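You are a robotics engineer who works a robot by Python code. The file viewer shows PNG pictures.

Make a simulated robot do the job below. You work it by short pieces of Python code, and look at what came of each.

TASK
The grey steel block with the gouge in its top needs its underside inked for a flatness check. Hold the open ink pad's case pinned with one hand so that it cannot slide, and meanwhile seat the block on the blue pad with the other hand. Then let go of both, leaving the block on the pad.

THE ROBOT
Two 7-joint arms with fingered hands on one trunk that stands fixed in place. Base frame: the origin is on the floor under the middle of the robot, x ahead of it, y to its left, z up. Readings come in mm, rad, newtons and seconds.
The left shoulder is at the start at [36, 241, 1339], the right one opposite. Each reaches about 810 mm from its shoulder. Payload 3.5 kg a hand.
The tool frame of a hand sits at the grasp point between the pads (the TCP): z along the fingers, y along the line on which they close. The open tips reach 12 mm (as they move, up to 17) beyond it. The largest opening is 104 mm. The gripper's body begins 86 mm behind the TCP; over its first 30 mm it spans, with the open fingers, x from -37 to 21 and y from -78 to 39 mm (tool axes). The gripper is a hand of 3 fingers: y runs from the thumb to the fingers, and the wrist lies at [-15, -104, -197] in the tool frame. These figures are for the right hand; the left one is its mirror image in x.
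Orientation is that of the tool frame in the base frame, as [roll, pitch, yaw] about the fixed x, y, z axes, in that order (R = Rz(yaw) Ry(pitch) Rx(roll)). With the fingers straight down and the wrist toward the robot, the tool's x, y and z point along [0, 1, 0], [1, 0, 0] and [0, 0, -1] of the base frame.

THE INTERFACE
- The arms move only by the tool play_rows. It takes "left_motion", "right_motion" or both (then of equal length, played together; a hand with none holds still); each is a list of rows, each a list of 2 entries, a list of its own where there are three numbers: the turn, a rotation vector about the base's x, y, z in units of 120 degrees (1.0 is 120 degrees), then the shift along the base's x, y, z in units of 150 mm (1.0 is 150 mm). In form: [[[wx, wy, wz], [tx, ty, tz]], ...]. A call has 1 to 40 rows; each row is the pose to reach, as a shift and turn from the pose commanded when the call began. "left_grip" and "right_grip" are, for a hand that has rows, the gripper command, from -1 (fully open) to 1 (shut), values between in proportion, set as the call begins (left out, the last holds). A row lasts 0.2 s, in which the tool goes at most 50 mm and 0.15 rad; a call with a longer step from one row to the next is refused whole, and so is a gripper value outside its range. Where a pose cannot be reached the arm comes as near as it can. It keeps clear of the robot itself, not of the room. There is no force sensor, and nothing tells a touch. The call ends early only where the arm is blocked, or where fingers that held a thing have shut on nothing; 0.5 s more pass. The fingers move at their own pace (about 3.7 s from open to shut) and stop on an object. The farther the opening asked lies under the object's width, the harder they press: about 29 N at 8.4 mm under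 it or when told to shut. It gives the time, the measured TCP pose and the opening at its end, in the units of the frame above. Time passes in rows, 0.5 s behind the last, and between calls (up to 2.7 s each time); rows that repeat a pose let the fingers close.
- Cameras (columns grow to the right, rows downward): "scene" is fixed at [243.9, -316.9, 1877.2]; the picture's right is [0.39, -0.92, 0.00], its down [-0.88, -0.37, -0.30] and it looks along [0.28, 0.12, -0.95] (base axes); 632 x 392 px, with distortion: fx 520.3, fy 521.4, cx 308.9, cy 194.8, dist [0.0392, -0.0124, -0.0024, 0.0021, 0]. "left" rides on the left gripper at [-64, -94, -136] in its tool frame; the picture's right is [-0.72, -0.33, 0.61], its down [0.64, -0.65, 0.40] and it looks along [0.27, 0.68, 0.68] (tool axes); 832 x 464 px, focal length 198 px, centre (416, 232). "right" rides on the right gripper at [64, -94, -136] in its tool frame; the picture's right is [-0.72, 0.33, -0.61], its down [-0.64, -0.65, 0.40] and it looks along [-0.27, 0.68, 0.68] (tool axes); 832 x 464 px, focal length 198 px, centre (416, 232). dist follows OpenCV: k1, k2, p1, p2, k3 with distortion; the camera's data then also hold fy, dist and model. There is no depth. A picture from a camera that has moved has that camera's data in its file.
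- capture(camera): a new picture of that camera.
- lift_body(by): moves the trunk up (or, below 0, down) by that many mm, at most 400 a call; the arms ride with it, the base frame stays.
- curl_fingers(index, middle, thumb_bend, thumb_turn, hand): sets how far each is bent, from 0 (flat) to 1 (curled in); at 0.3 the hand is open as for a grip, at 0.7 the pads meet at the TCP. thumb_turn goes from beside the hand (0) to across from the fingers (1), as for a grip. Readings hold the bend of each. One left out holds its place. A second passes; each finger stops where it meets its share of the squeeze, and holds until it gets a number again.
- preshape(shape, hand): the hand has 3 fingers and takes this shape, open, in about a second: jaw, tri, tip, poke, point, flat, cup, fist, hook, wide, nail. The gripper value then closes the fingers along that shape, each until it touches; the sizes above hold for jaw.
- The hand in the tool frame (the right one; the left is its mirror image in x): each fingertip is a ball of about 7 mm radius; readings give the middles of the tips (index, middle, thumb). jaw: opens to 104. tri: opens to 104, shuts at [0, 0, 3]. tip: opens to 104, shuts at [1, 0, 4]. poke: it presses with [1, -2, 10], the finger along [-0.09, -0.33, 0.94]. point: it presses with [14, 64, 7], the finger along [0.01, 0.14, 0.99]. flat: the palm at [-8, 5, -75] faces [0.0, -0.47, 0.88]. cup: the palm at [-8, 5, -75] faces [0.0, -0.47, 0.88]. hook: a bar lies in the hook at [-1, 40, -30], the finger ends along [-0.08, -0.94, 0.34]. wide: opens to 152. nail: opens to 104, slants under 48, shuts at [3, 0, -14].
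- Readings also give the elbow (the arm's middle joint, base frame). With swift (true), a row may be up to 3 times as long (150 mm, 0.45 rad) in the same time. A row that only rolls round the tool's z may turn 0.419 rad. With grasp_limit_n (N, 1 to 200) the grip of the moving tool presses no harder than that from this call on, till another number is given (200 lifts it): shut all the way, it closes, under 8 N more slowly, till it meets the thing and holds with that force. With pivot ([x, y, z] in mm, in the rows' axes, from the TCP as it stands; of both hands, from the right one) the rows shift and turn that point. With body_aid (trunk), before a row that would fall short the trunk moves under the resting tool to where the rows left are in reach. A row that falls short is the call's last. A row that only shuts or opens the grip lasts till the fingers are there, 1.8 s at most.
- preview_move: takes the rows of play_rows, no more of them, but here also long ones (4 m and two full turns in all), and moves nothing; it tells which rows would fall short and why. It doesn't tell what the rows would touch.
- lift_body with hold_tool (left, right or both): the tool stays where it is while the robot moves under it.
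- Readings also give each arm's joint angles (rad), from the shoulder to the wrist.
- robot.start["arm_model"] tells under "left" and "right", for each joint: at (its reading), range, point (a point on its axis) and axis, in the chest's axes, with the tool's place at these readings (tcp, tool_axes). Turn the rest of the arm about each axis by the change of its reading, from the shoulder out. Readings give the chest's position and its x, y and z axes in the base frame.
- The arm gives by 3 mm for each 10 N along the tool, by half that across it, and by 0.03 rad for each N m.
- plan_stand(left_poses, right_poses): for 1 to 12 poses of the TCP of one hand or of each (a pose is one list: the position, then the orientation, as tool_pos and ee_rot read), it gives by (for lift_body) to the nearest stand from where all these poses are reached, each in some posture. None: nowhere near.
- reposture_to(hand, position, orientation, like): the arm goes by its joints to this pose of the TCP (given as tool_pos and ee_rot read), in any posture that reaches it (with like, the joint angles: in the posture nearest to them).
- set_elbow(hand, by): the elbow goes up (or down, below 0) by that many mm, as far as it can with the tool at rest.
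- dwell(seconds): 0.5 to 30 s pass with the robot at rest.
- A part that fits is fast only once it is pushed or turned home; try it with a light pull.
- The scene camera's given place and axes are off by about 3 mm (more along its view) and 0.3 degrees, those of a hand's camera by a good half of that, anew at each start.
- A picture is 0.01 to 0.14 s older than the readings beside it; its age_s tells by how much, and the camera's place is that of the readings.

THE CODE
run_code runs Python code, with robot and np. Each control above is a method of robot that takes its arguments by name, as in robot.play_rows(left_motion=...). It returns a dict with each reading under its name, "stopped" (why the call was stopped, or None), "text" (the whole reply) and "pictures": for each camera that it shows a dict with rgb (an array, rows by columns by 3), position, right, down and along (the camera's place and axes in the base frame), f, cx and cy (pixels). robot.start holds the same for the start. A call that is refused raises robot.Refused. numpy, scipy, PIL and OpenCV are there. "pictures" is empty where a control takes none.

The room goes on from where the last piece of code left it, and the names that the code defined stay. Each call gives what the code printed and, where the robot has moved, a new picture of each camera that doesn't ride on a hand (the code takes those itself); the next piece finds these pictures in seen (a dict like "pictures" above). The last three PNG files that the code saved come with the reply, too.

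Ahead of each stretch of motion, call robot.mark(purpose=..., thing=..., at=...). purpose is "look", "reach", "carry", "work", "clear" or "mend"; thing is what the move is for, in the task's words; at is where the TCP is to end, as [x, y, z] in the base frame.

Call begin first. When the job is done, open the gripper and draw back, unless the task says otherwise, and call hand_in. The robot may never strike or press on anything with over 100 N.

Request:
begin()

```text
The code runs in /workdir/runs/start0.
t: 0.0
left_tool_pos: [517.9, -44.4, 1283.3]
left_ee_rot: [3.141, -0.001, 1.571]
left_gripper_width: 103.8
left_shape: jaw
left_bend: [0.3, 0.3, 0.3, 0.97]
left_fingertips: [[-5.7, 57.9, 3.6], [11.2, 59.1, 4.6], [-0.6, -59.0, 2.0]]
left_joint angles: [1.396, -0.195, -0.738, 1.379, 0.368, -2.011, 0.859]
left_elbow: [327.7, 160.1, 1297.3]
right_tool_pos: [306.1, -462.7, 1170.4]
right_ee_rot: [3.141, -0.001, 1.572]
right_gripper_width: 103.6
right_shape: jaw
right_bend: [0.3, 0.3, 0.3, 0.97]
right_fingertips: [[6.4, 58.0, 2.6], [-11.2, 58.7, 4.1], [0.5, -59.1, 2.1]]
right_joint angles: [0.183, 2.55, -0.859, 2.297, 0.524, 0.099, 1.623]
right_elbow: [24.5, -427.8, 1575.7]
trunk travel left (down, up): [-434.0, 320.0]
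chest position: [15.8, -0.2, 1338.6]
chest axes: [[0.999, -0.0002, -0.0455], [0.0002, 1.0, 0.0], [0.0455, 0.0, 0.999]]
at 0 s; pictures: scene
```

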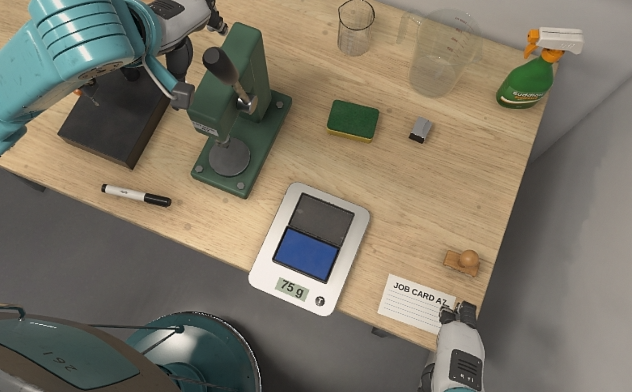

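```python
from PIL import Image
import cv2
print(robot.start.keys())
print(robot.start['arm_model'])
pics={}
for c in ['scene','left','right']:
    r=robot.capture(camera=c)
    p=r['pictures'][c]; pics[c]=p
    print(c,{k:v for k,v in p.items() if k!='rgb'})
    im=Image.fromarray(p['rgb'])
    im=im.resize((im.width*2,im.height*2),Image.LANCZOS)
    im.save(c+'.png')
```

```text
dict_keys(['stopped', 'text', 't', 'left_tool_pos', 'left_ee_rot', 'left_gripper_width', 'left_shape', 'left_bend', 'left_fingertips', 'left_joint angles', 'left_elbow', 'right_tool_pos', 'right_ee_rot', 'right_gripper_width', 'right_shape', 'right_bend', 'right_fingertips', 'right_joint angles', 'right_elbow', 'trunk travel left (down, up)', 'chest position', 'chest axes', 'pictures', 'arm_model'])
{'left': {'at': [1.39626, -0.19618, -0.73827, 1.37794, 0.36896, -2.0101, 0.85888], 'range': [[-1.15192, 2.96706], [-0.40143, 2.56563], [-2.56563, 2.56563], [0.03491, 2.51327], [-2.86234, 2.86234], [-2.00713, 2.00713], [-3.00197, 3.00197]], 'point': [[20.0, 173.5, 0.0], [20.0, 240.5, 0.0], [107.4, 222.9, -15.4], [311.3, 162.7, -29.8], [354.9, 99.8, 24.1], [389.8, -29.9, 157.4], [424.9, -29.9, 115.1]], 'axis': [[0.0, -1.0, 0.0], [0.1736, 0.0, 0.9848], [-0.9659, 0.195, 0.1703], [-0.2589, -0.7254, -0.6378], [-0.1843, 0.6853, -0.7046], [-0.5834, -0.6532, -0.4827], [-0.6375, 0.0001, 0.7704]], 'slides': [False, False, False, False, False, False, False], 'tcp': [503.1, -45.0, -34.8], 'tool_axes': [[0.0002, 1.0, 0.0], [0.999, -0.0002, 0.0455], [0.0455, 0.0, -0.999]]}, 'right': {'at': [0.18309, 2.54958, -0.858, 2.29738, 0.52377, 0.09879, 1.62351], 'range': [[-1.15192, 2.96706], [-0.40143, 2.56563], [-2.56563, 2.56563], [0.03491, 2.51327], [-2.86234, 2.86234], [-2.00713, 2.00713], [-3.00197, 3.00197]], 'point':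 [[20.0, -173.5, 0.0], [20.0, -240.5, 0.0], [6.3, -291.0, 73.8], [-4.9, -426.9, 237.6], [62.5, -459.6, 181.4], [183.3, -478.3, 36.9], [218.4, -478.3, -5.4]], 'axis': [[0.0, -1.0, 0.0], [-0.9833, 0.0, -0.1821], [-0.1511, -0.558, 0.8159], [0.6775, 0.5426, 0.4966], [0.6385, -0.0985, -0.7633], [0.7693, 0.0526, 0.6367], [0.6376, 0.0, -0.7704]], 'slides': [False, False, False, False, False, False, False], 'tcp': [296.7, -463.2, -155.3], 'tool_axes': [[0.0001, 1.0, 0.0001], [0.999, -0.0001, 0.0456], [0.0456, 0.0001, -0.999]]}}
scene {'position': array([ 243.9, -316.9, 1877.2]), 'right': array([ 0.3863, -0.9224,  0.    ]), 'down': array([-0.8799, -0.3685, -0.2998]), 'along': array([ 0.2765,  0.1158, -0.954 ]), 'f': 520.3, 'cx': 308.9, 'cy': 194.8, 'fy': 521.4, 'dist': array([ 0.0392, -0.0124, -0.0024,  0.0021,  0.    ]), 'model': 'radial', 'age_s': 0.096}
left {'position': array([ 423.6, -107.9, 1419.4]), 'right': array([-0.3257, -0.7195, -0.6134]), 'down': array([-0.6526,  0.6405, -0.4049]), 'along': array([ 0.6841,  0.2684, -0.6781]), 'f': 198.1, 'cx': 416.0, 'cy': 232.0, 'age_s': 0.019}
right {'position': array([ 210.9, -400.2, 1306.8]), 'right': array([ 0.3274, -0.7184,  0.6137]), 'down': array([-0.6518, -0.6419, -0.4037]), 'along': array([ 0.684 , -0.2679, -0.6785]), 'f': 198.1, 'cx': 416.0, 'cy': 232.0, 'age_s': 0.043}
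at 0 s; pictures: scene.png, left.png, right.png
```

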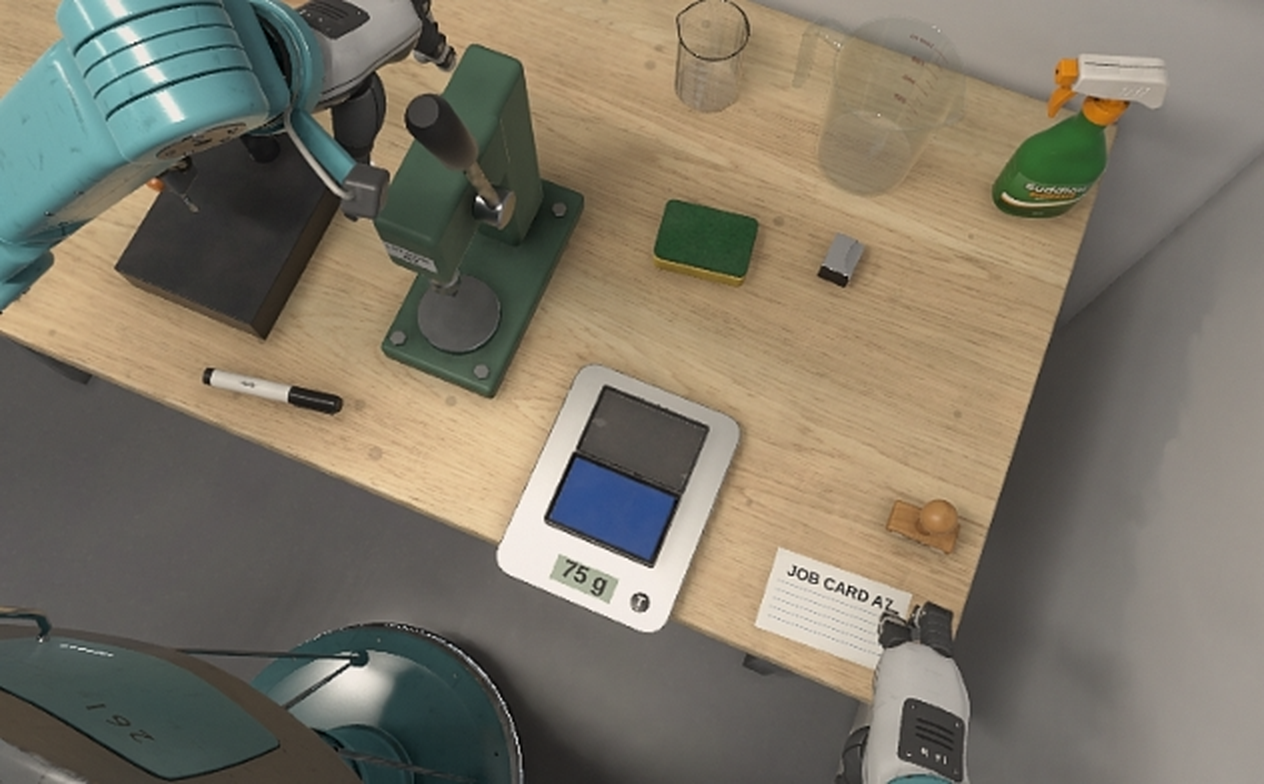

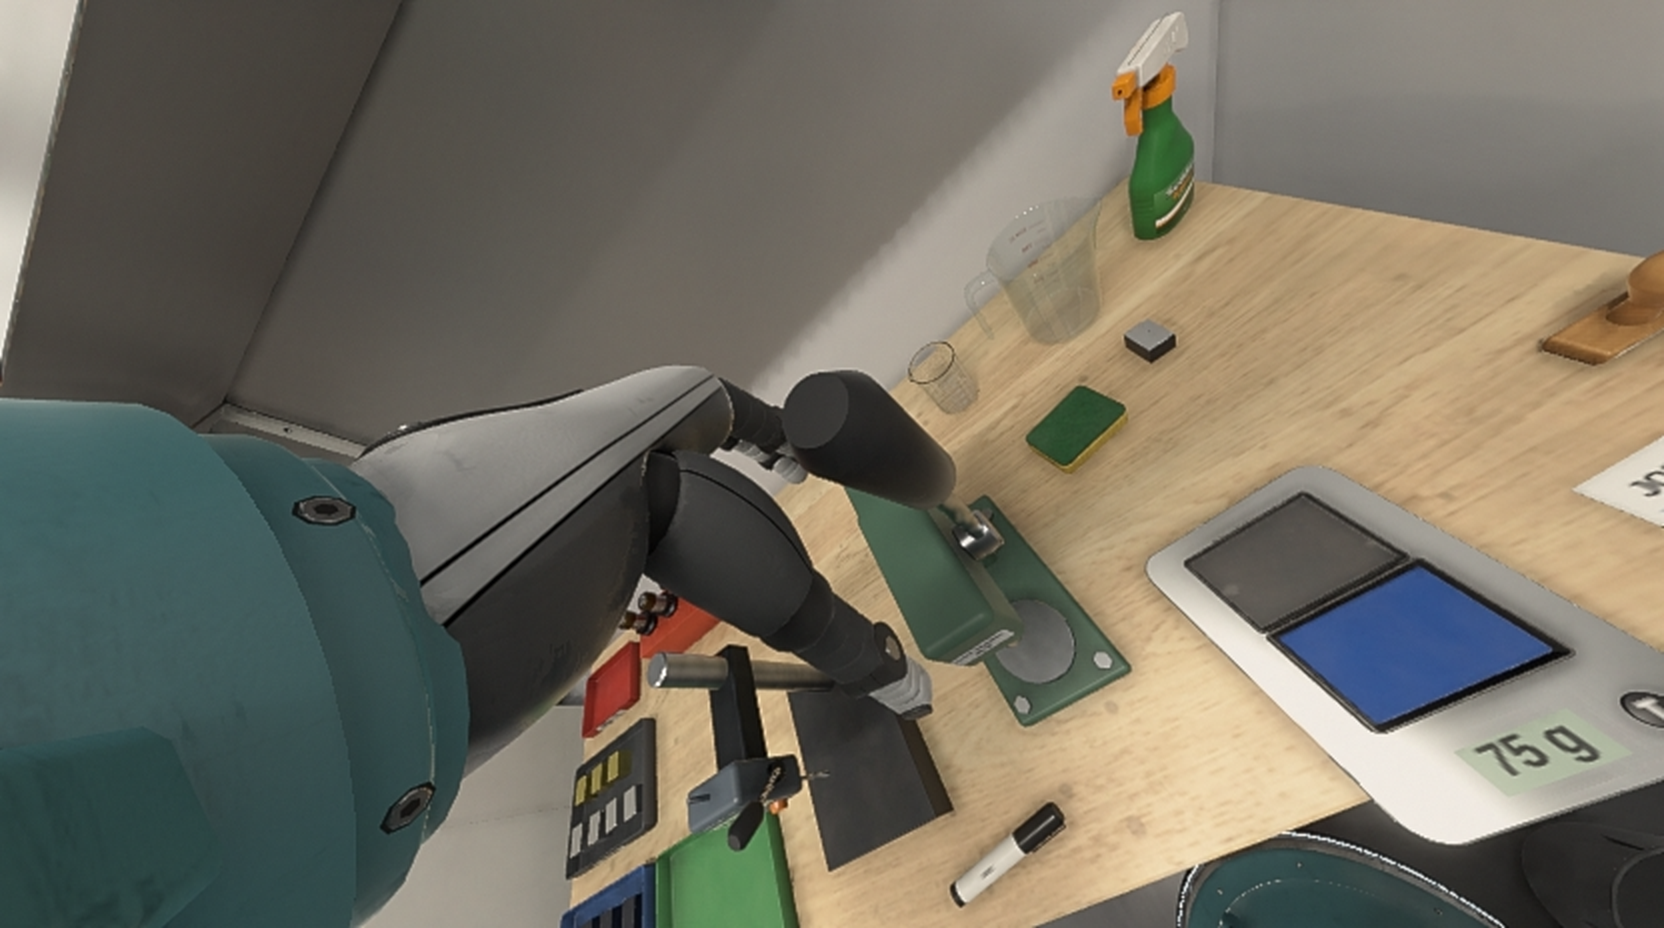

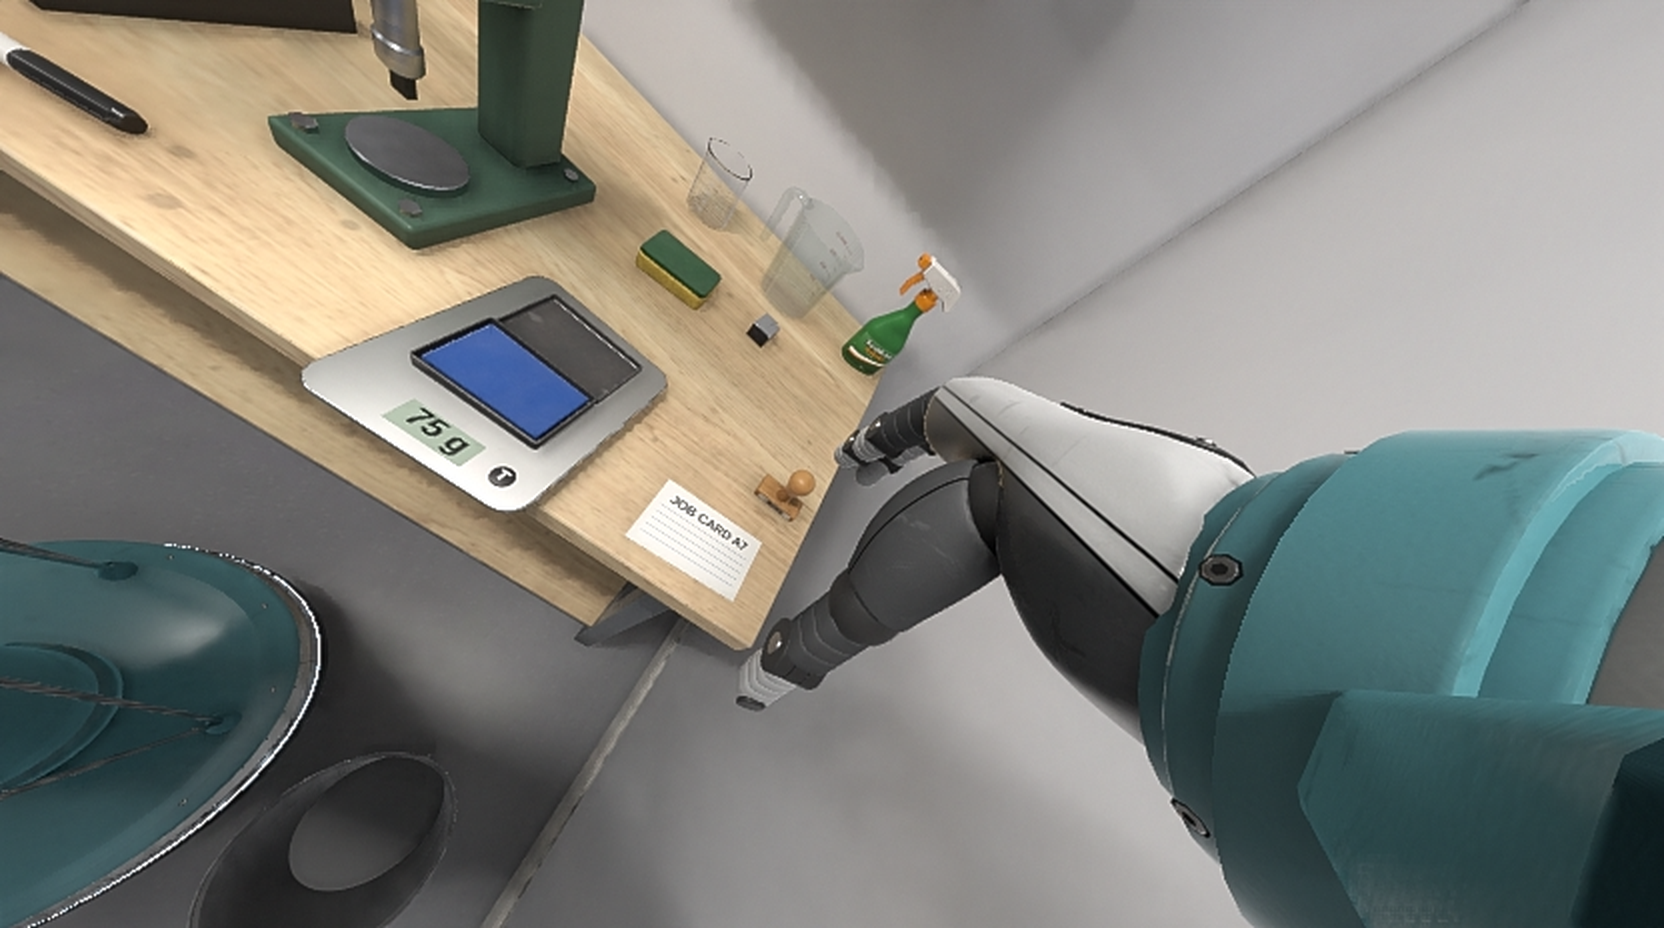

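```python
from PIL import ImageDraw
def crop(p,box,s,name,grid=10):
    x0,y0,x1,y1=box
    im=Image.fromarray(p['rgb']).crop(box).resize(((x1-x0)*s,(y1-y0)*s),Image.BICUBIC)
    d=ImageDraw.Draw(im)
    if grid:
        for x in range((x0//grid+1)*grid,x1,grid):
            d.line([((x-x0+.5)*s,0),((x-x0+.5)*s,6)],fill='red'); d.text(((x-x0+.5)*s+2,6),str(x),fill='red')
        for y in range((y0//grid+1)*grid,y1,grid):
            d.line([(0,(y-y0+.5)*s),(6,(y-y0+.5)*s)],fill='red'); d.text((8,(y-y0+.5)*s-4),str(y),fill='red')
    im.save(name)
crop(pics['scene'],(240,170,380,325),7,'a.png')
crop(pics['left'],(560,220,832,430),5,'b.png')
crop(pics['right'],(140,125,345,265),6,'c.png')
```

```text
at 0 s; pictures: a.png, b.png, c.png
```

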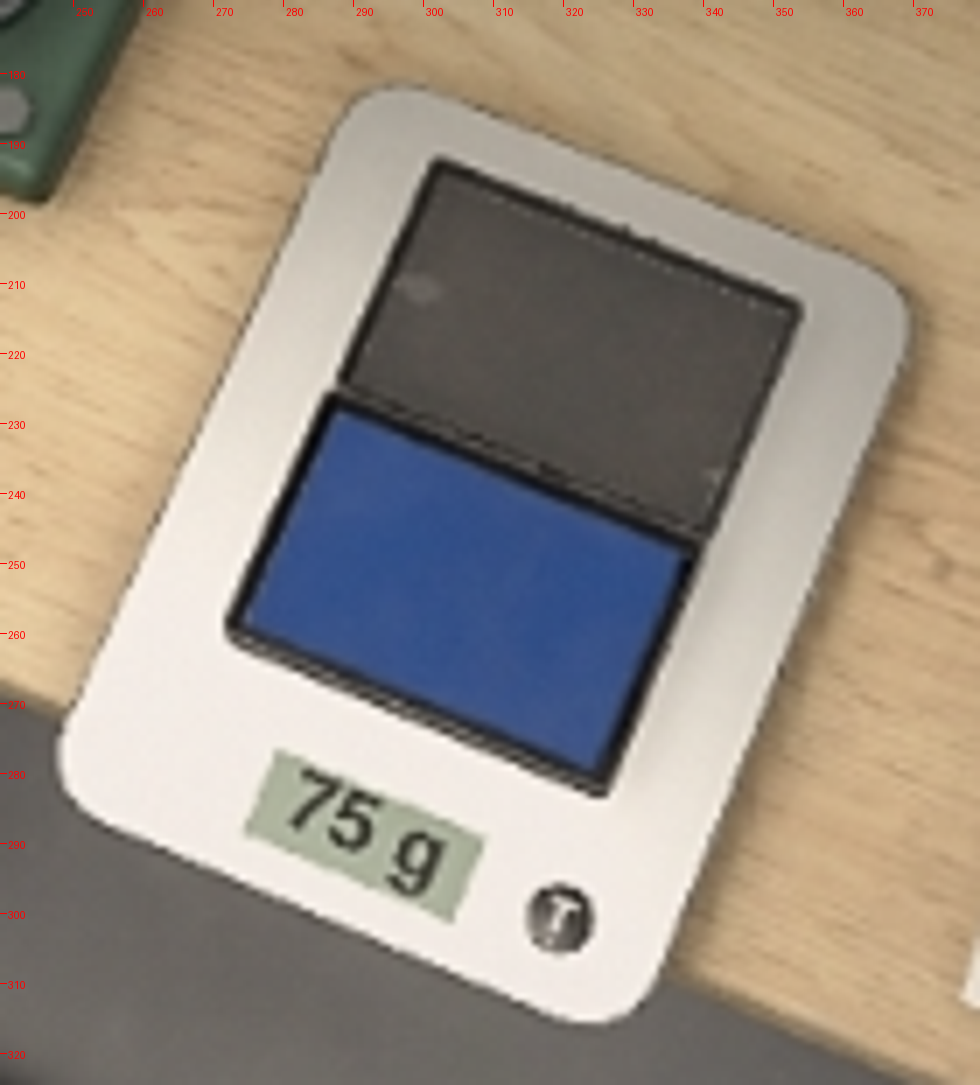

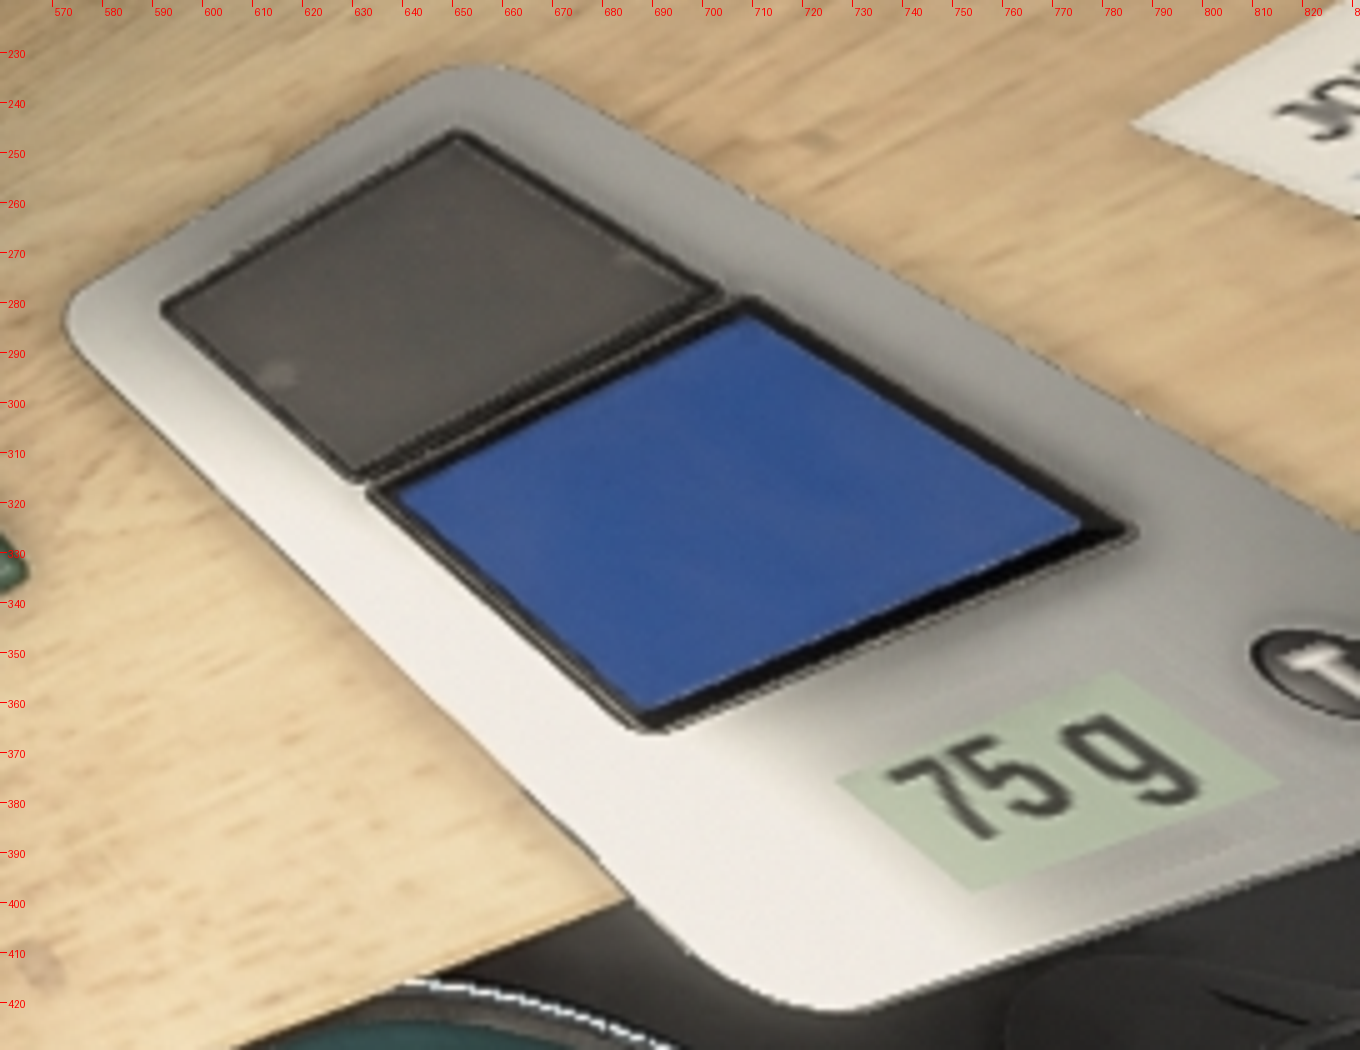

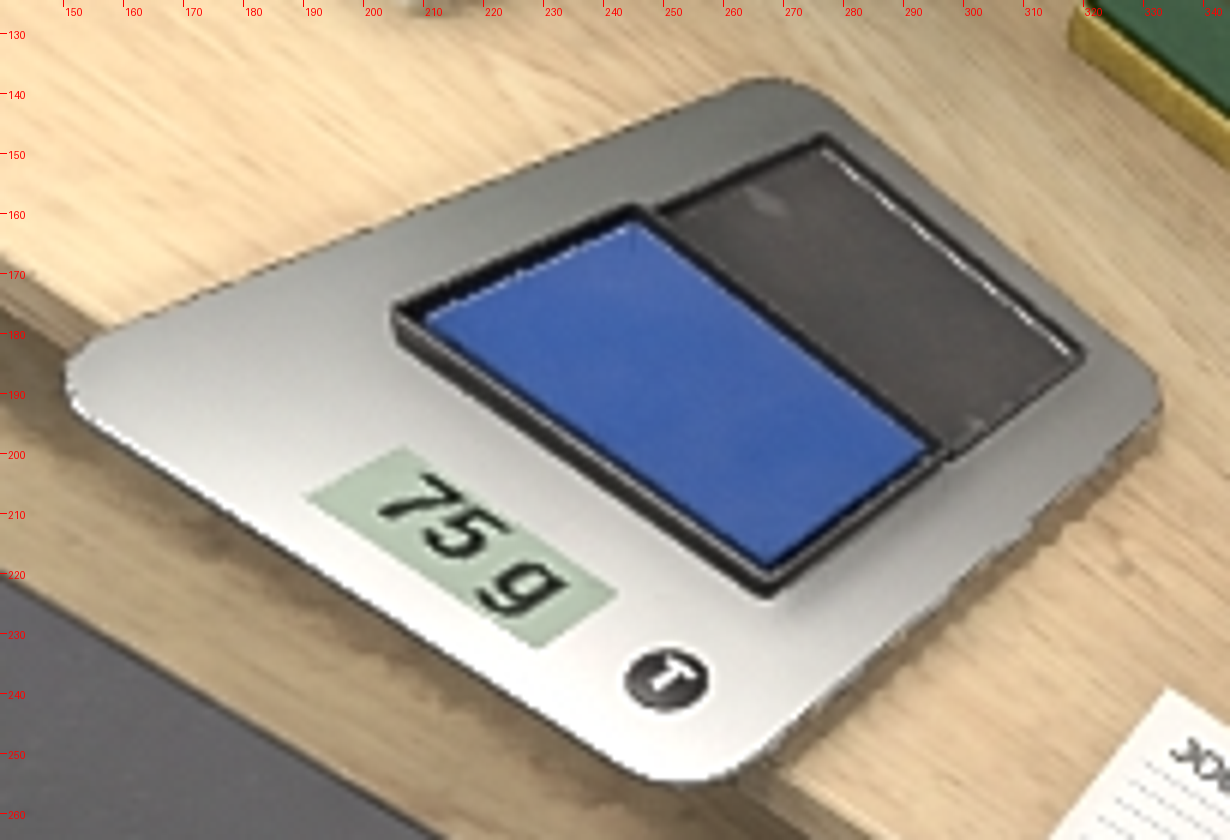

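```python
def ray(p,uv):
    u,v=uv
    if 'dist' in p:
        K=np.array([[p['f'],0,p['cx']],[0,p['fy'],p['cy']],[0,0,1]])
        x,y=cv2.undistortPoints(np.array([[[u,v]]],float),K,p['dist'])[0,0]
    else:
        x,y=(u-p['cx'])/p['f'],(v-p['cy'])/p['f']
    d=p['along']+x*p['right']+y*p['down']
    return p['position'],d/np.linalg.norm(d)
def proj(p,X):
    d=np.asarray(X,float)-p['position']
    c=np.array([d@p['right'],d@p['down'],d@p['along']])
    if 'dist' in p:
        K=np.array([[p['f'],0,p['cx']],[0,p['fy'],p['cy']],[0,0,1]])
        return cv2.projectPoints(c[None],np.zeros(3),np.zeros(3),K,p['dist'])[0][0,0]
    return np.array([p['cx']+p['f']*c[0]/c[2],p['cy']+p['f']*c[1]/c[2]])
def tri(obs):
    from scipy.optimize import least_squares
    A=np.zeros((3,3));b=np.zeros(3)
    for p,uv in obs:
        o,d=ray(p,uv);M=np.eye(3)-np.outer(d,d);A+=M;b+=M@o
    X=np.linalg.solve(A,b)
    f=lambda X:np.concatenate([proj(p,X)-uv for p,uv in obs])
    X=least_squares(f,X).x
    return X,f(X)
def onz(p,uv,z):
    o,d=ray(p,uv);return o+d*(z-o[2])/d[2]
np.set_printoptions(precision=1,suppress=True)
S,L,R=pics['scene'],pics['left'],pics['right']
cs=lambda x,y:(240+x/7-.5,170+y/7-.5)
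cl=lambda x,y:(560+x/5-.5,220+y/5-.5)
cr=lambda x,y:(140+x/6-.5,125+y/6-.5)
P={'blue FL':((341,405),(397,494),(634,220)),
'blue FR':((686,553),(749,315),(929,452)),
'blue NR':((596,772),(1083,523),(767,568)),
'blue NL':((244,622),(641,712),(423,320)),
'lid FL':((434,155),(157,308),(826,131)),
'lid FR':((805,307),(458,127),(1088,354)),
'disp FL':((277,748),(835,779),(403,448)),
'disp FR':((487,838),(1116,670),(619,594)),
'disp NR':((453,924),(1283,781),(540,649)),
'disp NL':((243,832),(976,893),(303,497)),
}
for k,(a,b,c) in P.items():
    print(k,*tri([(S,cs(*a)),(L,cl(*b)),(R,cr(*c))]))
print('card',*tri([(S,(389.3,273.3)),(L,cl(1130,124)),(R,cr(1168,686))]))
crop(S,(400,110,440,150),20,'a.png',5)
crop(L,(555,150,595,190),20,'b.png',5)
crop(R,(361,145,401,185),20,'c.png',5)
```

```text
blue FL [ 437.1 -192.6  930.3] [-0.8  4.  -0.9 -2.2 -0.2 -1.1]
blue FR [ 436.1 -292.5  931.2] [-0.5  3.7 -0.8 -1.8 -0.4 -1.3]
blue NR [ 373.5 -292.2  932.3] [-0.6  3.8 -0.3 -2.2 -1.  -1.4]
blue NL [ 374.2 -192.8  929.2] [-0.4  4.  -0.3 -3.2 -1.6 -1.1]
lid FL [ 515.6 -187.2  921.7] [-0.2  2.9 -1.3 -1.7 -0.2 -0.7]
lid FR [ 514.  -296.6  924.1] [-0.4  2.9 -1.  -1.1  0.4 -0.9]
disp FL [ 348.6 -213.2  918.5] [-0.2  4.1 -0.2 -3.  -1.6 -1.3]
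disp FR [ 348.4 -272.3  921. ] [-0.6  3.8 -0.2 -2.5 -1.4 -1.3]
disp NR [ 325.  -272.7  921.8] [-0.5  3.7  0.1 -3.  -2.1 -1.2]
disp NL [ 324.7 -213.7  920.5] [-0.4  4.3  0.1 -3.5 -2.1 -1.3]
card [ 435.4 -396.2  907.1] [-1.2  3.1 -0.6 -1.6  0.2 -1. ]
at 0 s; pictures: a.png, b.png, c.png
```

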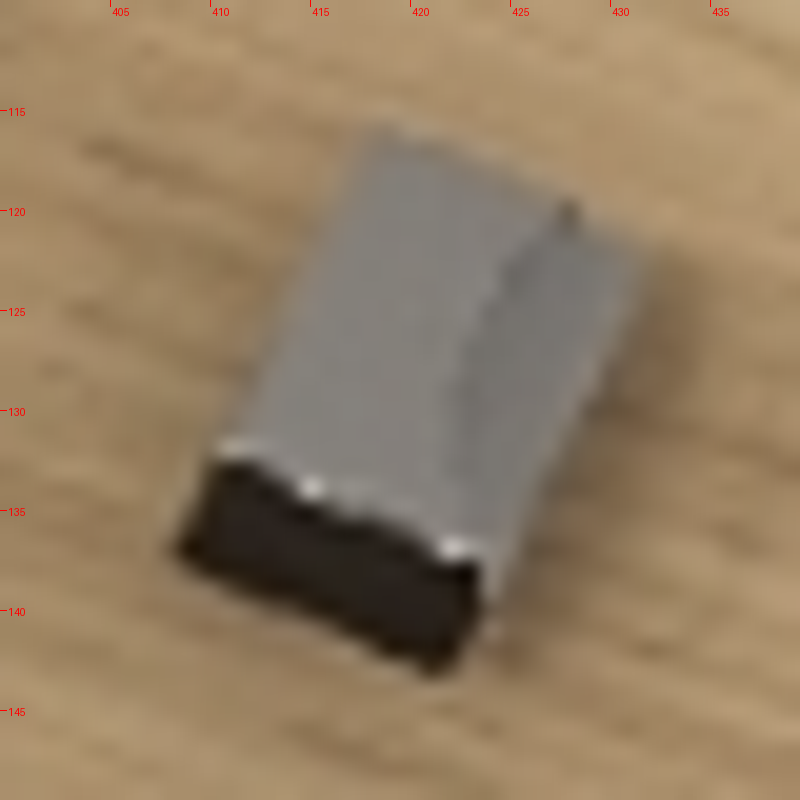

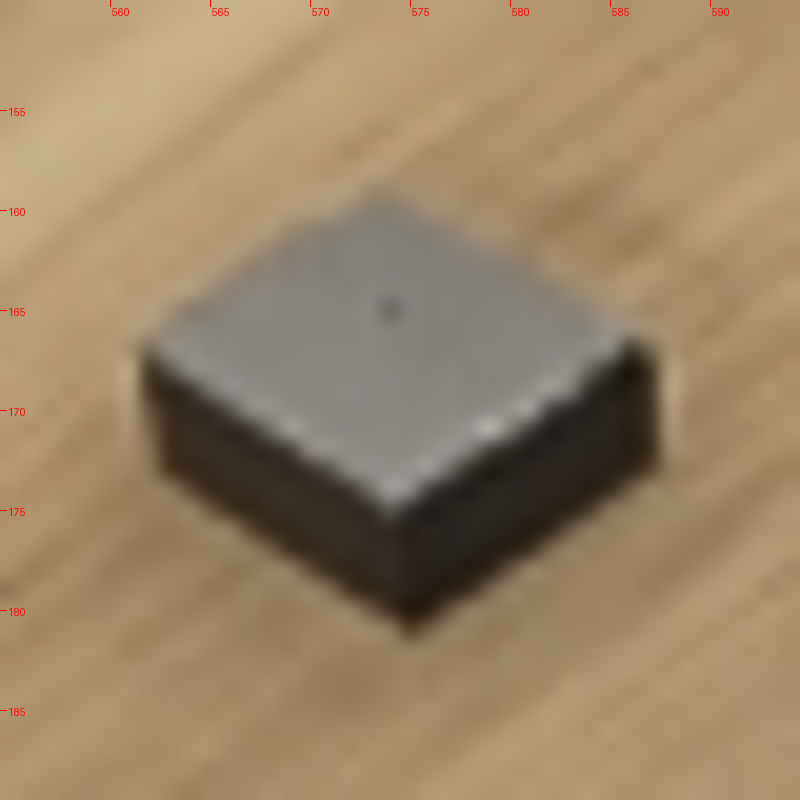

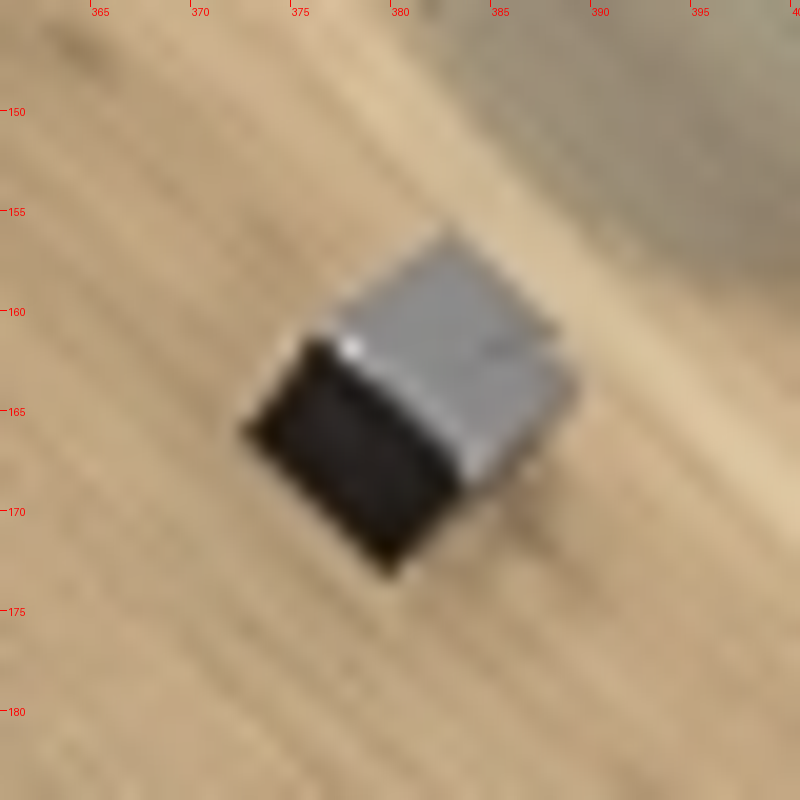

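```python
from scipy.spatial.transform import Rotation as Rot
from scipy.optimize import least_squares
cs=lambda x,y:(240+x/7,170+y/7)
cl=lambda x,y:(560+x/5,220+y/5)
cr=lambda x,y:(140+x/6,125+y/6)
bs=lambda x,y:(400+x/20,110+y/20)
bl=lambda x,y:(555+x/20,150+y/20)
br=lambda x,y:(361+x/20,145+y/20)
h=lambda x,y:(x/2,y/2)
O={k:{'S':cs(*a),'L':cl(*b),'R':cr(*c)} for k,(a,b,c) in P.items()}
O['btop FL']={'S':bs(375,120),'L':bl(138,342),'R':br(452,228)}
O['btop FR']={'S':bs(655,250),'L':bl(382,185),'R':br(588,385)}
O['btop NR']={'S':bs(492,562),'L':bl(650,332),'R':br(470,487)}
O['btop NL']={'S':bs(218,448),'L':bl(393,508),'R':br(312,332)}
O['table bNL']={'S':bs(172,555),'L':bl(412,640),'R':br(238,430)}
O['table bNR']={'S':bs(442,685),'L':bl(662,470),'R':br(390,582)}
O['table card']={'S':h(779,547),'L':cl(1130,124),'R':cr(1168,686)}
O['table card2']={'S':h(754,625),'R':h(625,535)}
O['bolt 1']={'S':h(398,338),'L':h(1021,705),'R':h(304,120)}
O['bolt 2']={'S':h(482,372),'L':h(1103,660),'R':h(411,206)}
O['bolt 3']={'S':h(560,209),'R':h(572,174)}
def adj(p,v):
    q=dict(p);Rm=Rot.from_rotvec(v[:3]).as_matrix()
    for k in('right','down','along'):q[k]=Rm@p[k]
    q['position']=p['position']+v[3:];return q
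C0={'S':S,'L':L,'R':R}
names=list(O);groups=sorted({n.split()[0] for n in names})
X0=np.array([tri([(C0[c],uv) for c,uv in O[n].items()])[0] for n in names])
def unpack(x):
    C={c:adj(C0[c],x[6*i:6*i+6]) for i,c in enumerate('SLR')}
    z=dict(zip(groups,x[18:18+len(groups)]));xy=x[18+len(groups):].reshape(-1,2)
    return C,{n:np.r_[xy[i],z[n.split()[0]]] for i,n in enumerate(names)}
sig=np.r_[[.0052]*3,[3,3,5],[.003]*3,[1.8]*3,[.003]*3,[1.8]*3]
def res(x):
    C,X=unpack(x)
    return np.concatenate([(proj(C[c],X[n])-uv)/.4 for n in names for c,uv in O[n].items()]+[x[:18]/sig])
x0=np.r_[np.zeros(18),[np.mean([X0[i,2] for i,n in enumerate(names) if n.split()[0]==g]) for g in groups],X0[:,:2].ravel()]
sol=least_squares(res,x0,x_scale='jac')
C,X=unpack(sol.x)
print(sol.x[:18]/sig,np.std(sol.fun))
for n in names:print(n,X[n])
S2,L2,R2=C['S'],C['L'],C['R']
zt=X['table card'][2];zs=X['disp FL'][2]
print('table edge',onz(S2,h(0,330),zt),onz(S2,h(495,540),zt),onz(S2,h(870,700),zt))
print('scale',[onz(S2,cs(*q),zs) for q in[(200,430),(650,180),(790,650),(320,920),(560,920)]])
print('lever top',tri([(S2,h(425,112)),(L2,h(815,410))]))
print('press head front top L',tri([(S2,h(378,228)),(L2,h(925,658))]))
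print('press head front top R',tri([(S2,h(432,248)),(L2,h(1003,622))]))
print('hub',tri([(S2,h(497,208)),(L2,h(980,535))]))
print('press base',[onz(S2,h(*q),zt+18) for q in[(381,348),(493,392),(585,195)]])
print('sponge',[onz(S2,h(*q),zt+28) for q in[(667,198),(760,218),(745,278),(653,257)]])
print('jug base',onz(S2,h(868,152),zt),onz(S2,h(855,194),zt))
print('jug spout',tri([(S2,h(965,95)),(L2,h(1103,198)),(R2,h(862,270))]))
```

```text
[ 0.3  0.9  0.2 -0.6 -0.5  0.5 -0.2 -0.8  0.5  1.3 -0.5 -2.   0.6 -0.2
  0.2 -0.9  0.8  1.8] 0.5860634107142875
blue FL [ 437.2 -191.2  928.2]
blue FR [ 436.9 -291.8  928.2]
blue NR [ 374.7 -291.5  928.2]
blue NL [ 374.8 -191.1  928.2]
lid FL [ 514.1 -186.5  923.2]
lid FR [ 513.8 -295.7  923.2]
disp FL [ 349.5 -211.5  916.2]
disp FR [ 349.4 -271.4  916.2]
disp NR [ 325.9 -271.8  916.2]
disp NL [ 325.3 -211.7  916.2]
btop FL [ 751.7 -340.3  924.5]
btop FR [ 748.5 -370.3  924.5]
btop NR [ 710.2 -367.4  924.5]
btop NL [ 711.7 -337.6  924.5]
table bNL [ 710.7 -337.3  900.4]
table bNR [ 708.3 -367.4  900.4]
table card [ 436.9 -397.2  900.4]
table card2 [ 361.  -400.8  900.4]
bolt 1 [478.9  15.1 931.8]
bolt 2 [478.6 -74.3 931.8]
bolt 3 [664.9 -73.9 931.8]
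table edge [339.7 393.6 900.4] [ 339.5 -148.3  900.4] [ 339.7 -519.   900.4]
scale [array([ 420. , -157.2,  916.2]), array([ 532.8, -243.3,  916.2]), array([ 426. , -326.5,  916.2]), array([ 312.9, -239.3,  916.2]), array([ 337.1, -296.9,  916.2])]
lever top (array([ 499.7,  -88.9, 1360. ]), array([-0.5, -0.3,  0.2, -0.1]))
press head front top L (array([ 523. ,   25.9, 1076.8]), array([-1.6, -0. ,  1. , -1.2]))
press head front top R (array([ 487.6,  -63.5, 1179.6]), array([-0.8,  0.6, -0. , -0.7]))
hub (array([ 564.9,  -73.2, 1112.4]), array([-0. ,  0.1, -0.1, -0.1]))
press base [array([465.5,  30.4, 918.4]), array([467. , -89.6, 918.4]), array([694.9, -88.3, 918.4])]
sponge [array([ 719.1, -168.7,  928.4]), array([ 734.3, -263.3,  928.4]), array([ 667.7, -272.5,  928.4]), array([ 653.7, -180.2,  928.4])]
jug base [ 863.3 -339.5  900.4] [ 812.  -343.   900.4]
jug spout (array([ 850.5, -403.8, 1044.2]), array([ 1.2,  5.3, -5.7, -1.5,  1.2, -0.8]))
at 0 s; pictures: none, as the robot has not moved
```

```python
R0=np.array([[0,1,0],[1,0,0],[0,0,-1]],float).T
def ori(yaw,tilt=0,roll=0):
    # yaw about base z (deg); tilt>0: fingers point forward (away from the wrist)
    return Rot.from_euler('z',yaw,degrees=True).as_matrix()@Rot.from_euler('y',-tilt,degrees=True).as_matrix()@Rot.from_euler('x',roll,degrees=True).as_matrix()@R0
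def rpy(M):return [float(v) for v in Rot.from_matrix(M).as_euler('xyz')]
def pose(p,M):return [float(v) for v in p]+rpy(M)
for t in (0,10,20,30):
    print('block',t,robot.plan_stand(right_poses=[pose([730,-354,915],ori(-4.5,t))])['text'])
for y in (0,45,90):
    print('place',y,robot.plan_stand(right_poses=[pose([406,-255,943],ori(y,0))])['text'])
for y in (0,-30,-45,-60):
  for t in (0,20):
    print('pin',y,t,robot.plan_stand(left_poses=[pose([478,-210,929],ori(y,t))])['text'])
crop(S,(120,0,310,210),5,'a.png')
crop(L,(300,150,600,400),4,'b.png',20)
```

```text
block 0 by: -400.0
block 10 by: -400.0
block 20 by: -300.0
block 30 by: -300.0
place 0 by: 0.0
place 45 by: 0.0
place 90 by: 0.0
pin 0 0 by: None
pin 0 20 by: None
pin -30 0 by: -300.0
pin -30 20 by: -200.0
pin -45 0 by: -300.0
pin -45 20 by: -200.0
pin -60 0 by: -300.0
pin -60 20 by: -200.0
at 0 s; pictures: scene, a.png, b.png
```

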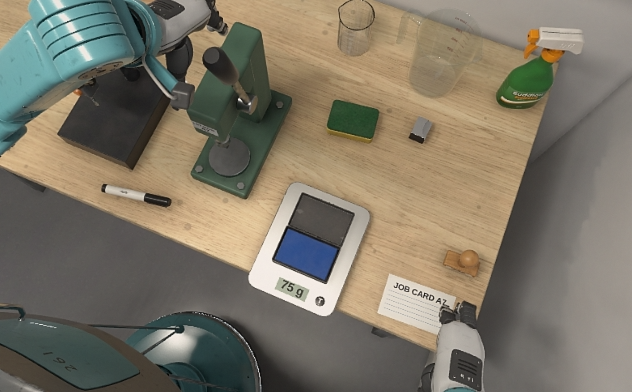

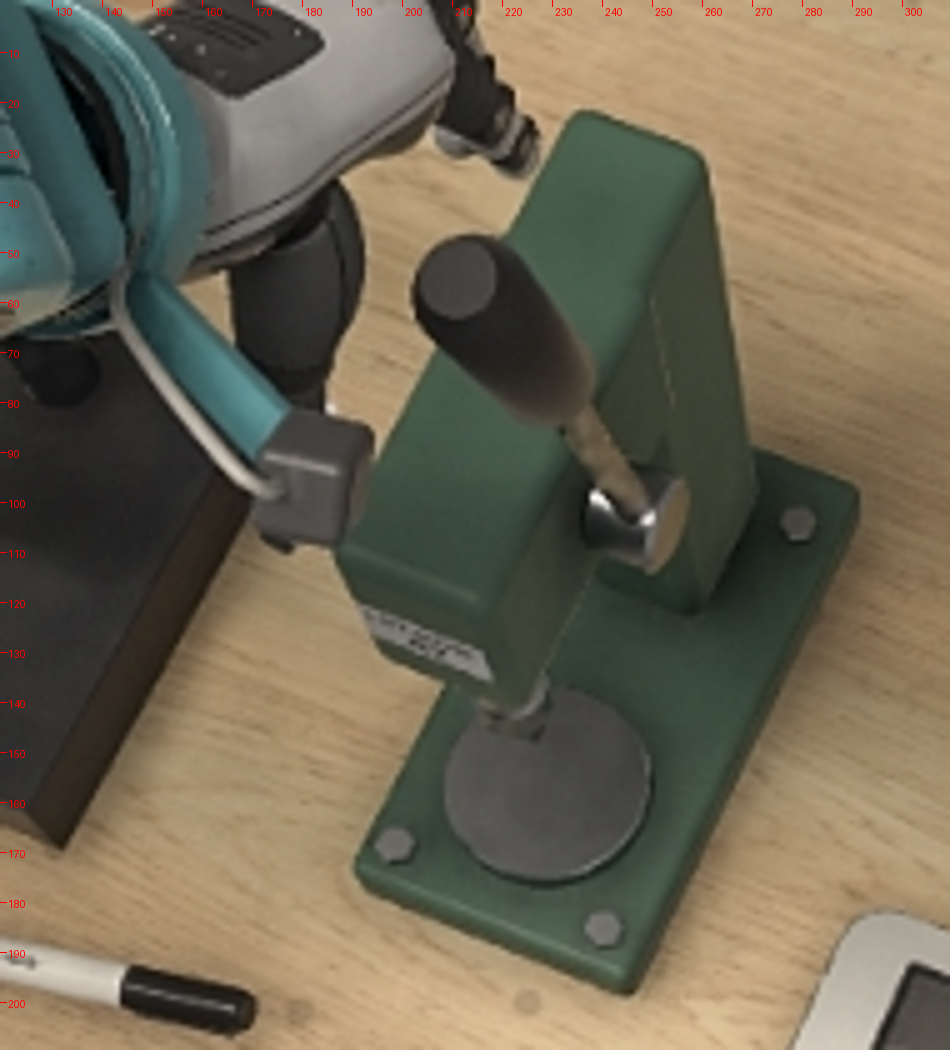

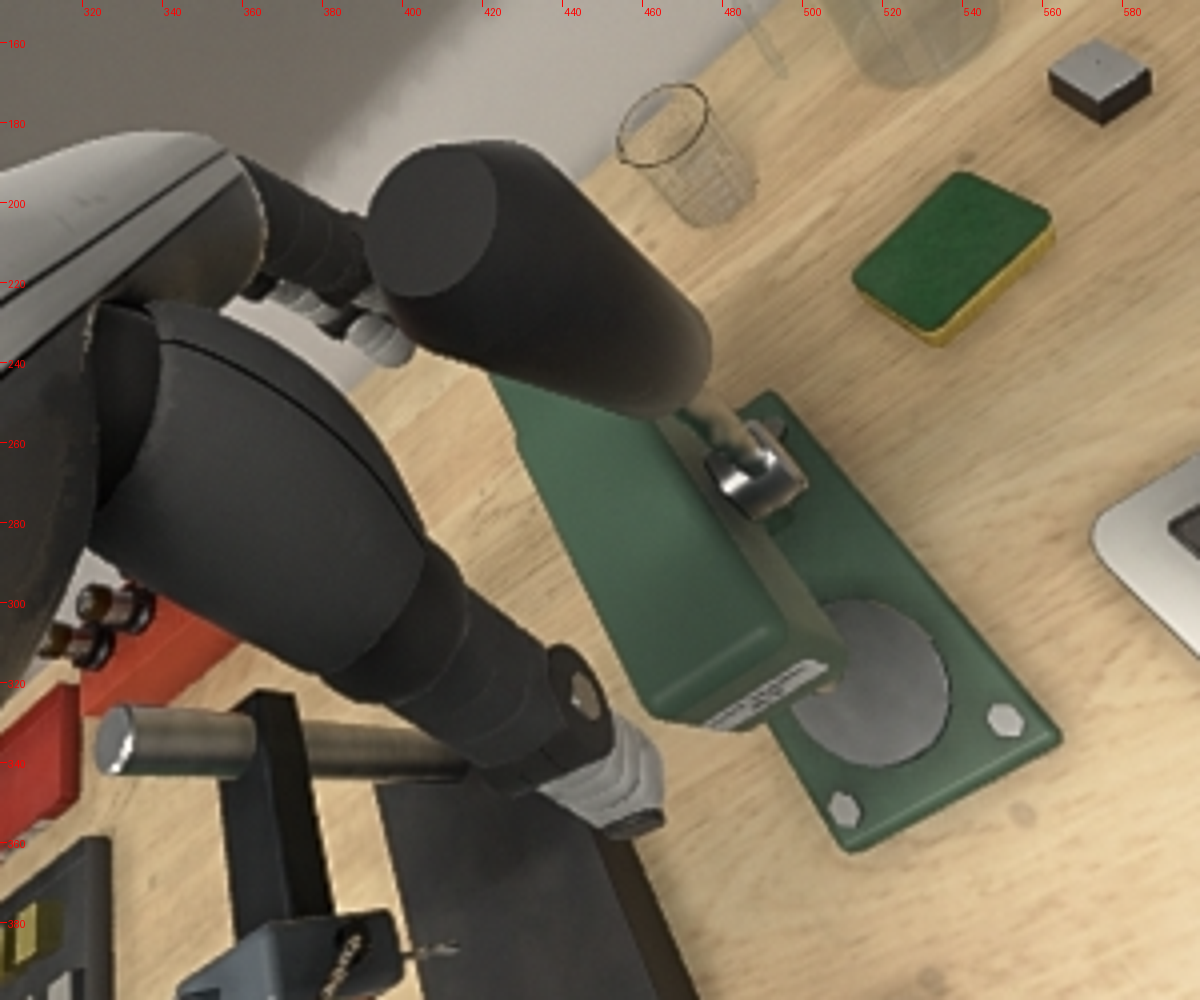

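```python
a5=lambda x,y:(120+x/5,y/5); b4=lambda x,y:(300+x/4,150+y/4)
print('lever top',*tri([(S2,a5(455,283)),(L2,b4(431,220))]))
print('head FL',*tri([(S2,a5(345,548)),(L2,b4(650,703))]))
print('head FR',*tri([(S2,a5(480,600)),(L2,b4(770,630))]))
print('label R',*tri([(S2,a5(492,680)),(L2,b4(828,668))]))
print('hub',*tri([(S2,a5(668,522)),(L2,b4(785,500))]))
def ony(p,uv,y):
    o,d=ray(p,uv);return o+d*(y-o[1])/d[1]
print('ram tip',ony(R2,h(410,98),-29.5))
print('plate NR',*tri([(S2,h(250,326)),(L2,h(935,818))]))
print('plate NL',*tri([(S2,h(115,266)),(L2,h(830,870))]))
print('gauge tip',*tri([(S2,h(198,211)),(L2,h(829,775))]))
for y in (220,240):print(ony(L2,h(660,670),y),ony(L2,h(735,843),y),ony(L2,h(695,830),y))
AM=robot.start['arm_model']
def fk(side,q,cp,cR):
    m=AM[side];Rm=np.eye(3);t=np.zeros(3);pts=[]
    for i in range(7):
        p=np.array(m['point'][i]);a=np.array(m['axis'][i]);a=a/np.linalg.norm(a)
        pts.append(Rm@p+t)
        Ri=Rot.from_rotvec(a*(q[i]-m['at'][i])).as_matrix()
        t=t+Rm@(p-Ri@p);Rm=Rm@Ri
    tcp=Rm@np.array(m['tcp'])+t;T=Rm@np.array(m['tool_axes']).T
    return cp+cR@tcp,cR@T,np.array([cp+cR@p for p in pts])
st=robot.start
cp0=np.array(st['chest position']);cR0=np.array(st['chest axes']).T
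for s in('left','right'):
    a,b,c=fk(s,st[s+'_joint angles'],cp0,cR0);print(a,rpy(b));print(c)
def rows_from(p0,M0,poses):
    return [[[float(v) for v in Rot.from_matrix(M@M0.T).as_rotvec()/np.radians(120)],[float(v) for v in (np.array(p)-p0)/150]] for p,M in poses]
pl=np.array(st['left_tool_pos']);pr=np.array(st['right_tool_pos'])
r=robot.preview_move(left_motion=rows_from(pl,R0,[([440,-30,1283],ori(0,10)),([380,-40,1283],ori(-20,20)),([400,-210,1283],ori(-50,20))]))
print(r)
```

```text
lever top [ 497.2  -89.5 1362. ] [ 0.2  0.2 -0.1  0. ]
head FL [ 506.2   -2.1 1146. ] [-0.5  0.   0.2 -0.3]
head FR [ 502.8  -51.7 1154.2] [-0.5  0.5 -0.1 -0.6]
label R [ 495.   -52.  1112.2] [-0.2  0.2  0.  -0.2]
hub [ 579.   -67.6 1062.6] [-1.4  5.2 -3.4 -3.9]
ram tip [526.2 -29.5 986.6]
plate NR [433.1 151.7 935.2] [-0.3 -0.3  0.5 -0.1]
plate NL [434.7 297.6 940.4] [ 0.2  0.6 -0.7 -0.2]
gauge tip [ 499.4  214.3 1004.5] [ 0.1  0.4 -0.4 -0.2]
[ 600.8  220.  1192.2] [ 469.5  220.  1131. ] [ 483.5  220.  1166.6]
[ 611.4  240.  1178.6] [ 472.2  240.  1113.7] [ 487.   240.  1151.5]
[ 517.   -44.6 1281. ] [3.1410662540677694, -0.0003642032392505712, 1.5721171455038037]
[[  35.8  173.3 1337.7]
 [  35.8  240.3 1337.7]
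 [ 122.5  222.8 1318.3]
 [ 325.5  162.8 1294.6]
 [ 371.6   99.9 1346.5]
 [ 412.5  -29.7 1478.1]
 [ 445.6  -29.7 1434.3]]
[ 304.8 -463.9 1169.9] [-3.1412626278219786, 0.0004759084148382442, 1.5697893774765868]
[[  35.7 -173.7 1337.7]
 [  35.7 -240.7 1337.7]
 [  25.4 -291.2 1412.1]
 [  21.6 -427.  1576.3]
 [  86.3 -459.8 1517. ]
 [ 200.3 -478.8 1367.1]
 [ 233.5 -478.8 1323.3]]
{'stopped': None, 'text': 'every row is in reach\nleft fingertips at the last pose, as now bent (base frame): [[431.0, -257.0, 1299.0], [444.0, -247.0, 1298.0], [364.0, -169.0, 1260.0]]', 'every row is in reach': '', 'left fingertips at the last pose, as now bent (base frame)': [[431.0, -257.0, 1299.0], [444.0, -247.0, 1298.0], [364.0, -169.0, 1260.0]], 'pictures': {}}
at 0 s; pictures: scene
```

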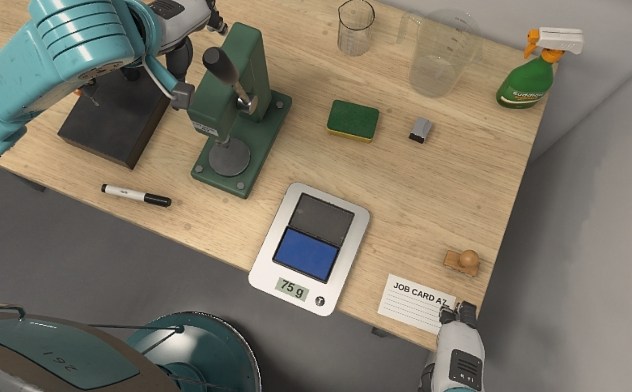

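```python
def by(**k):return robot.plan_stand(**k)['by']
for x in (640,660,680,690,700,710,720,730,740,760,780,800):
    print(x,[by(right_poses=[pose([x,-354,912],ori(-4.5,t))]) for t in (0,8)])
r=robot.preview_move(right_motion=rows_from(pr,R0,[([500,-400,1050],ori(0,5)),([730,-354,980],ori(-4.5,5)),([730,-354,912],ori(-4.5,5))]))
print(r['text'])
```

```text
640 [-200.0, -200.0]
660 [-300.0, -200.0]
680 [-300.0, -300.0]
690 [-400.0, -300.0]
700 [-400.0, -300.0]
710 [-400.0, -300.0]
720 [-400.0, -400.0]
730 [-400.0, -400.0]
740 [-400.0, -400.0]
760 [-400.0, -400.0]
780 [-400.0, -400.0]
800 [None, -400.0]
right hand would fall short: row 2, 3 (row 2: joint 1, 2 at its end (1 is at the shoulder); short by 133.0 mm and 0.052 rad; the last pose is in reach with the trunk moved by -200.0 mm; with body_aid the robot looks for a place from which the rows are in reach)
right fingertips at the last pose, as now bent (base frame): [[788.0, -353.0, 915.0], [788.0, -370.0, 914.0], [671.0, -350.0, 905.0]]
at 0 s; pictures: scene
```

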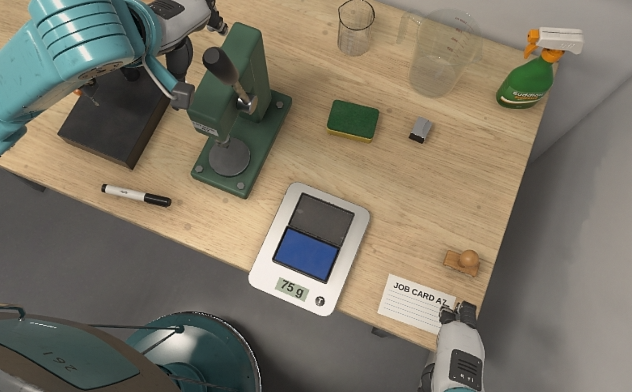

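```python
import re
def hint(p,M):
    t=robot.preview_move(right_motion=rows_from(pr,R0,[(p,M)]))['text']
    m=re.search(r'trunk moved by (-?[\d.]+)',t)
    return m.group(1) if m else t[:200]
for x in (640,680,720,740,760,780,800,840,880):
    print(x,hint([x,-354,912],ori(-4.5,0)))
for s in('left','right'):
    p=np.array(AM[s]['point']);print(np.linalg.norm(p[3]-p[1]),np.linalg.norm(p[5]-p[3]))
    q=np.array(AM[s]['at']);
    for e in (.035,.2,.4,.6,.8):
        q[3]=e;c=fk(s,q,cp0,cR0)[2];print(e,np.linalg.norm(c[5]-c[1]))
for x in (640,660,680,700,720,740):
    print(x,by(right_poses=[pose([x,-226,1141],ori(0,0))]))
```

```text
640 right hand would fall short: row 1 (row 1: joint 1 at its end (1 is at the shoulder); short by 117.0 mm and 0.017 rad; another posture of the arm reaches the last pose; with body_aid the robot looks f
680 -150.0
720 -200.0
740 -150.0
760 -200.0
780 -250.0
800 -350.0
840 right hand would fall short: row 1 (row 1: joint 1, 2 at its end (1 is at the shoulder); short by 265.0 mm and 0.035 rad; no clear posture reaches the last pose from here; with body_aid the robot look
880 right hand would fall short: row 1 (row 1: joint 2, 7 at its end (1 is at the shoulder); short by 346.0 mm and 0.052 rad; no clear posture reaches the last pose from here; with body_aid the robot look
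302.97948775453426 279.82289041463355
0.035 580.8991073754598
0.2 582.8215368449543
0.4 579.8455814800368
0.6 571.0852294473028
0.8 556.6285119630946
303.01605568022296 279.8958556320547
0.035 580.9979588762011
0.2 582.9218667498861
0.4 579.94700775067
0.6 571.1870087190168
0.8 556.7299013125153
640 -100.0
660 -100.0
680 -100.0
700 -100.0
720 None
740 None
at 0 s; pictures: scene
```

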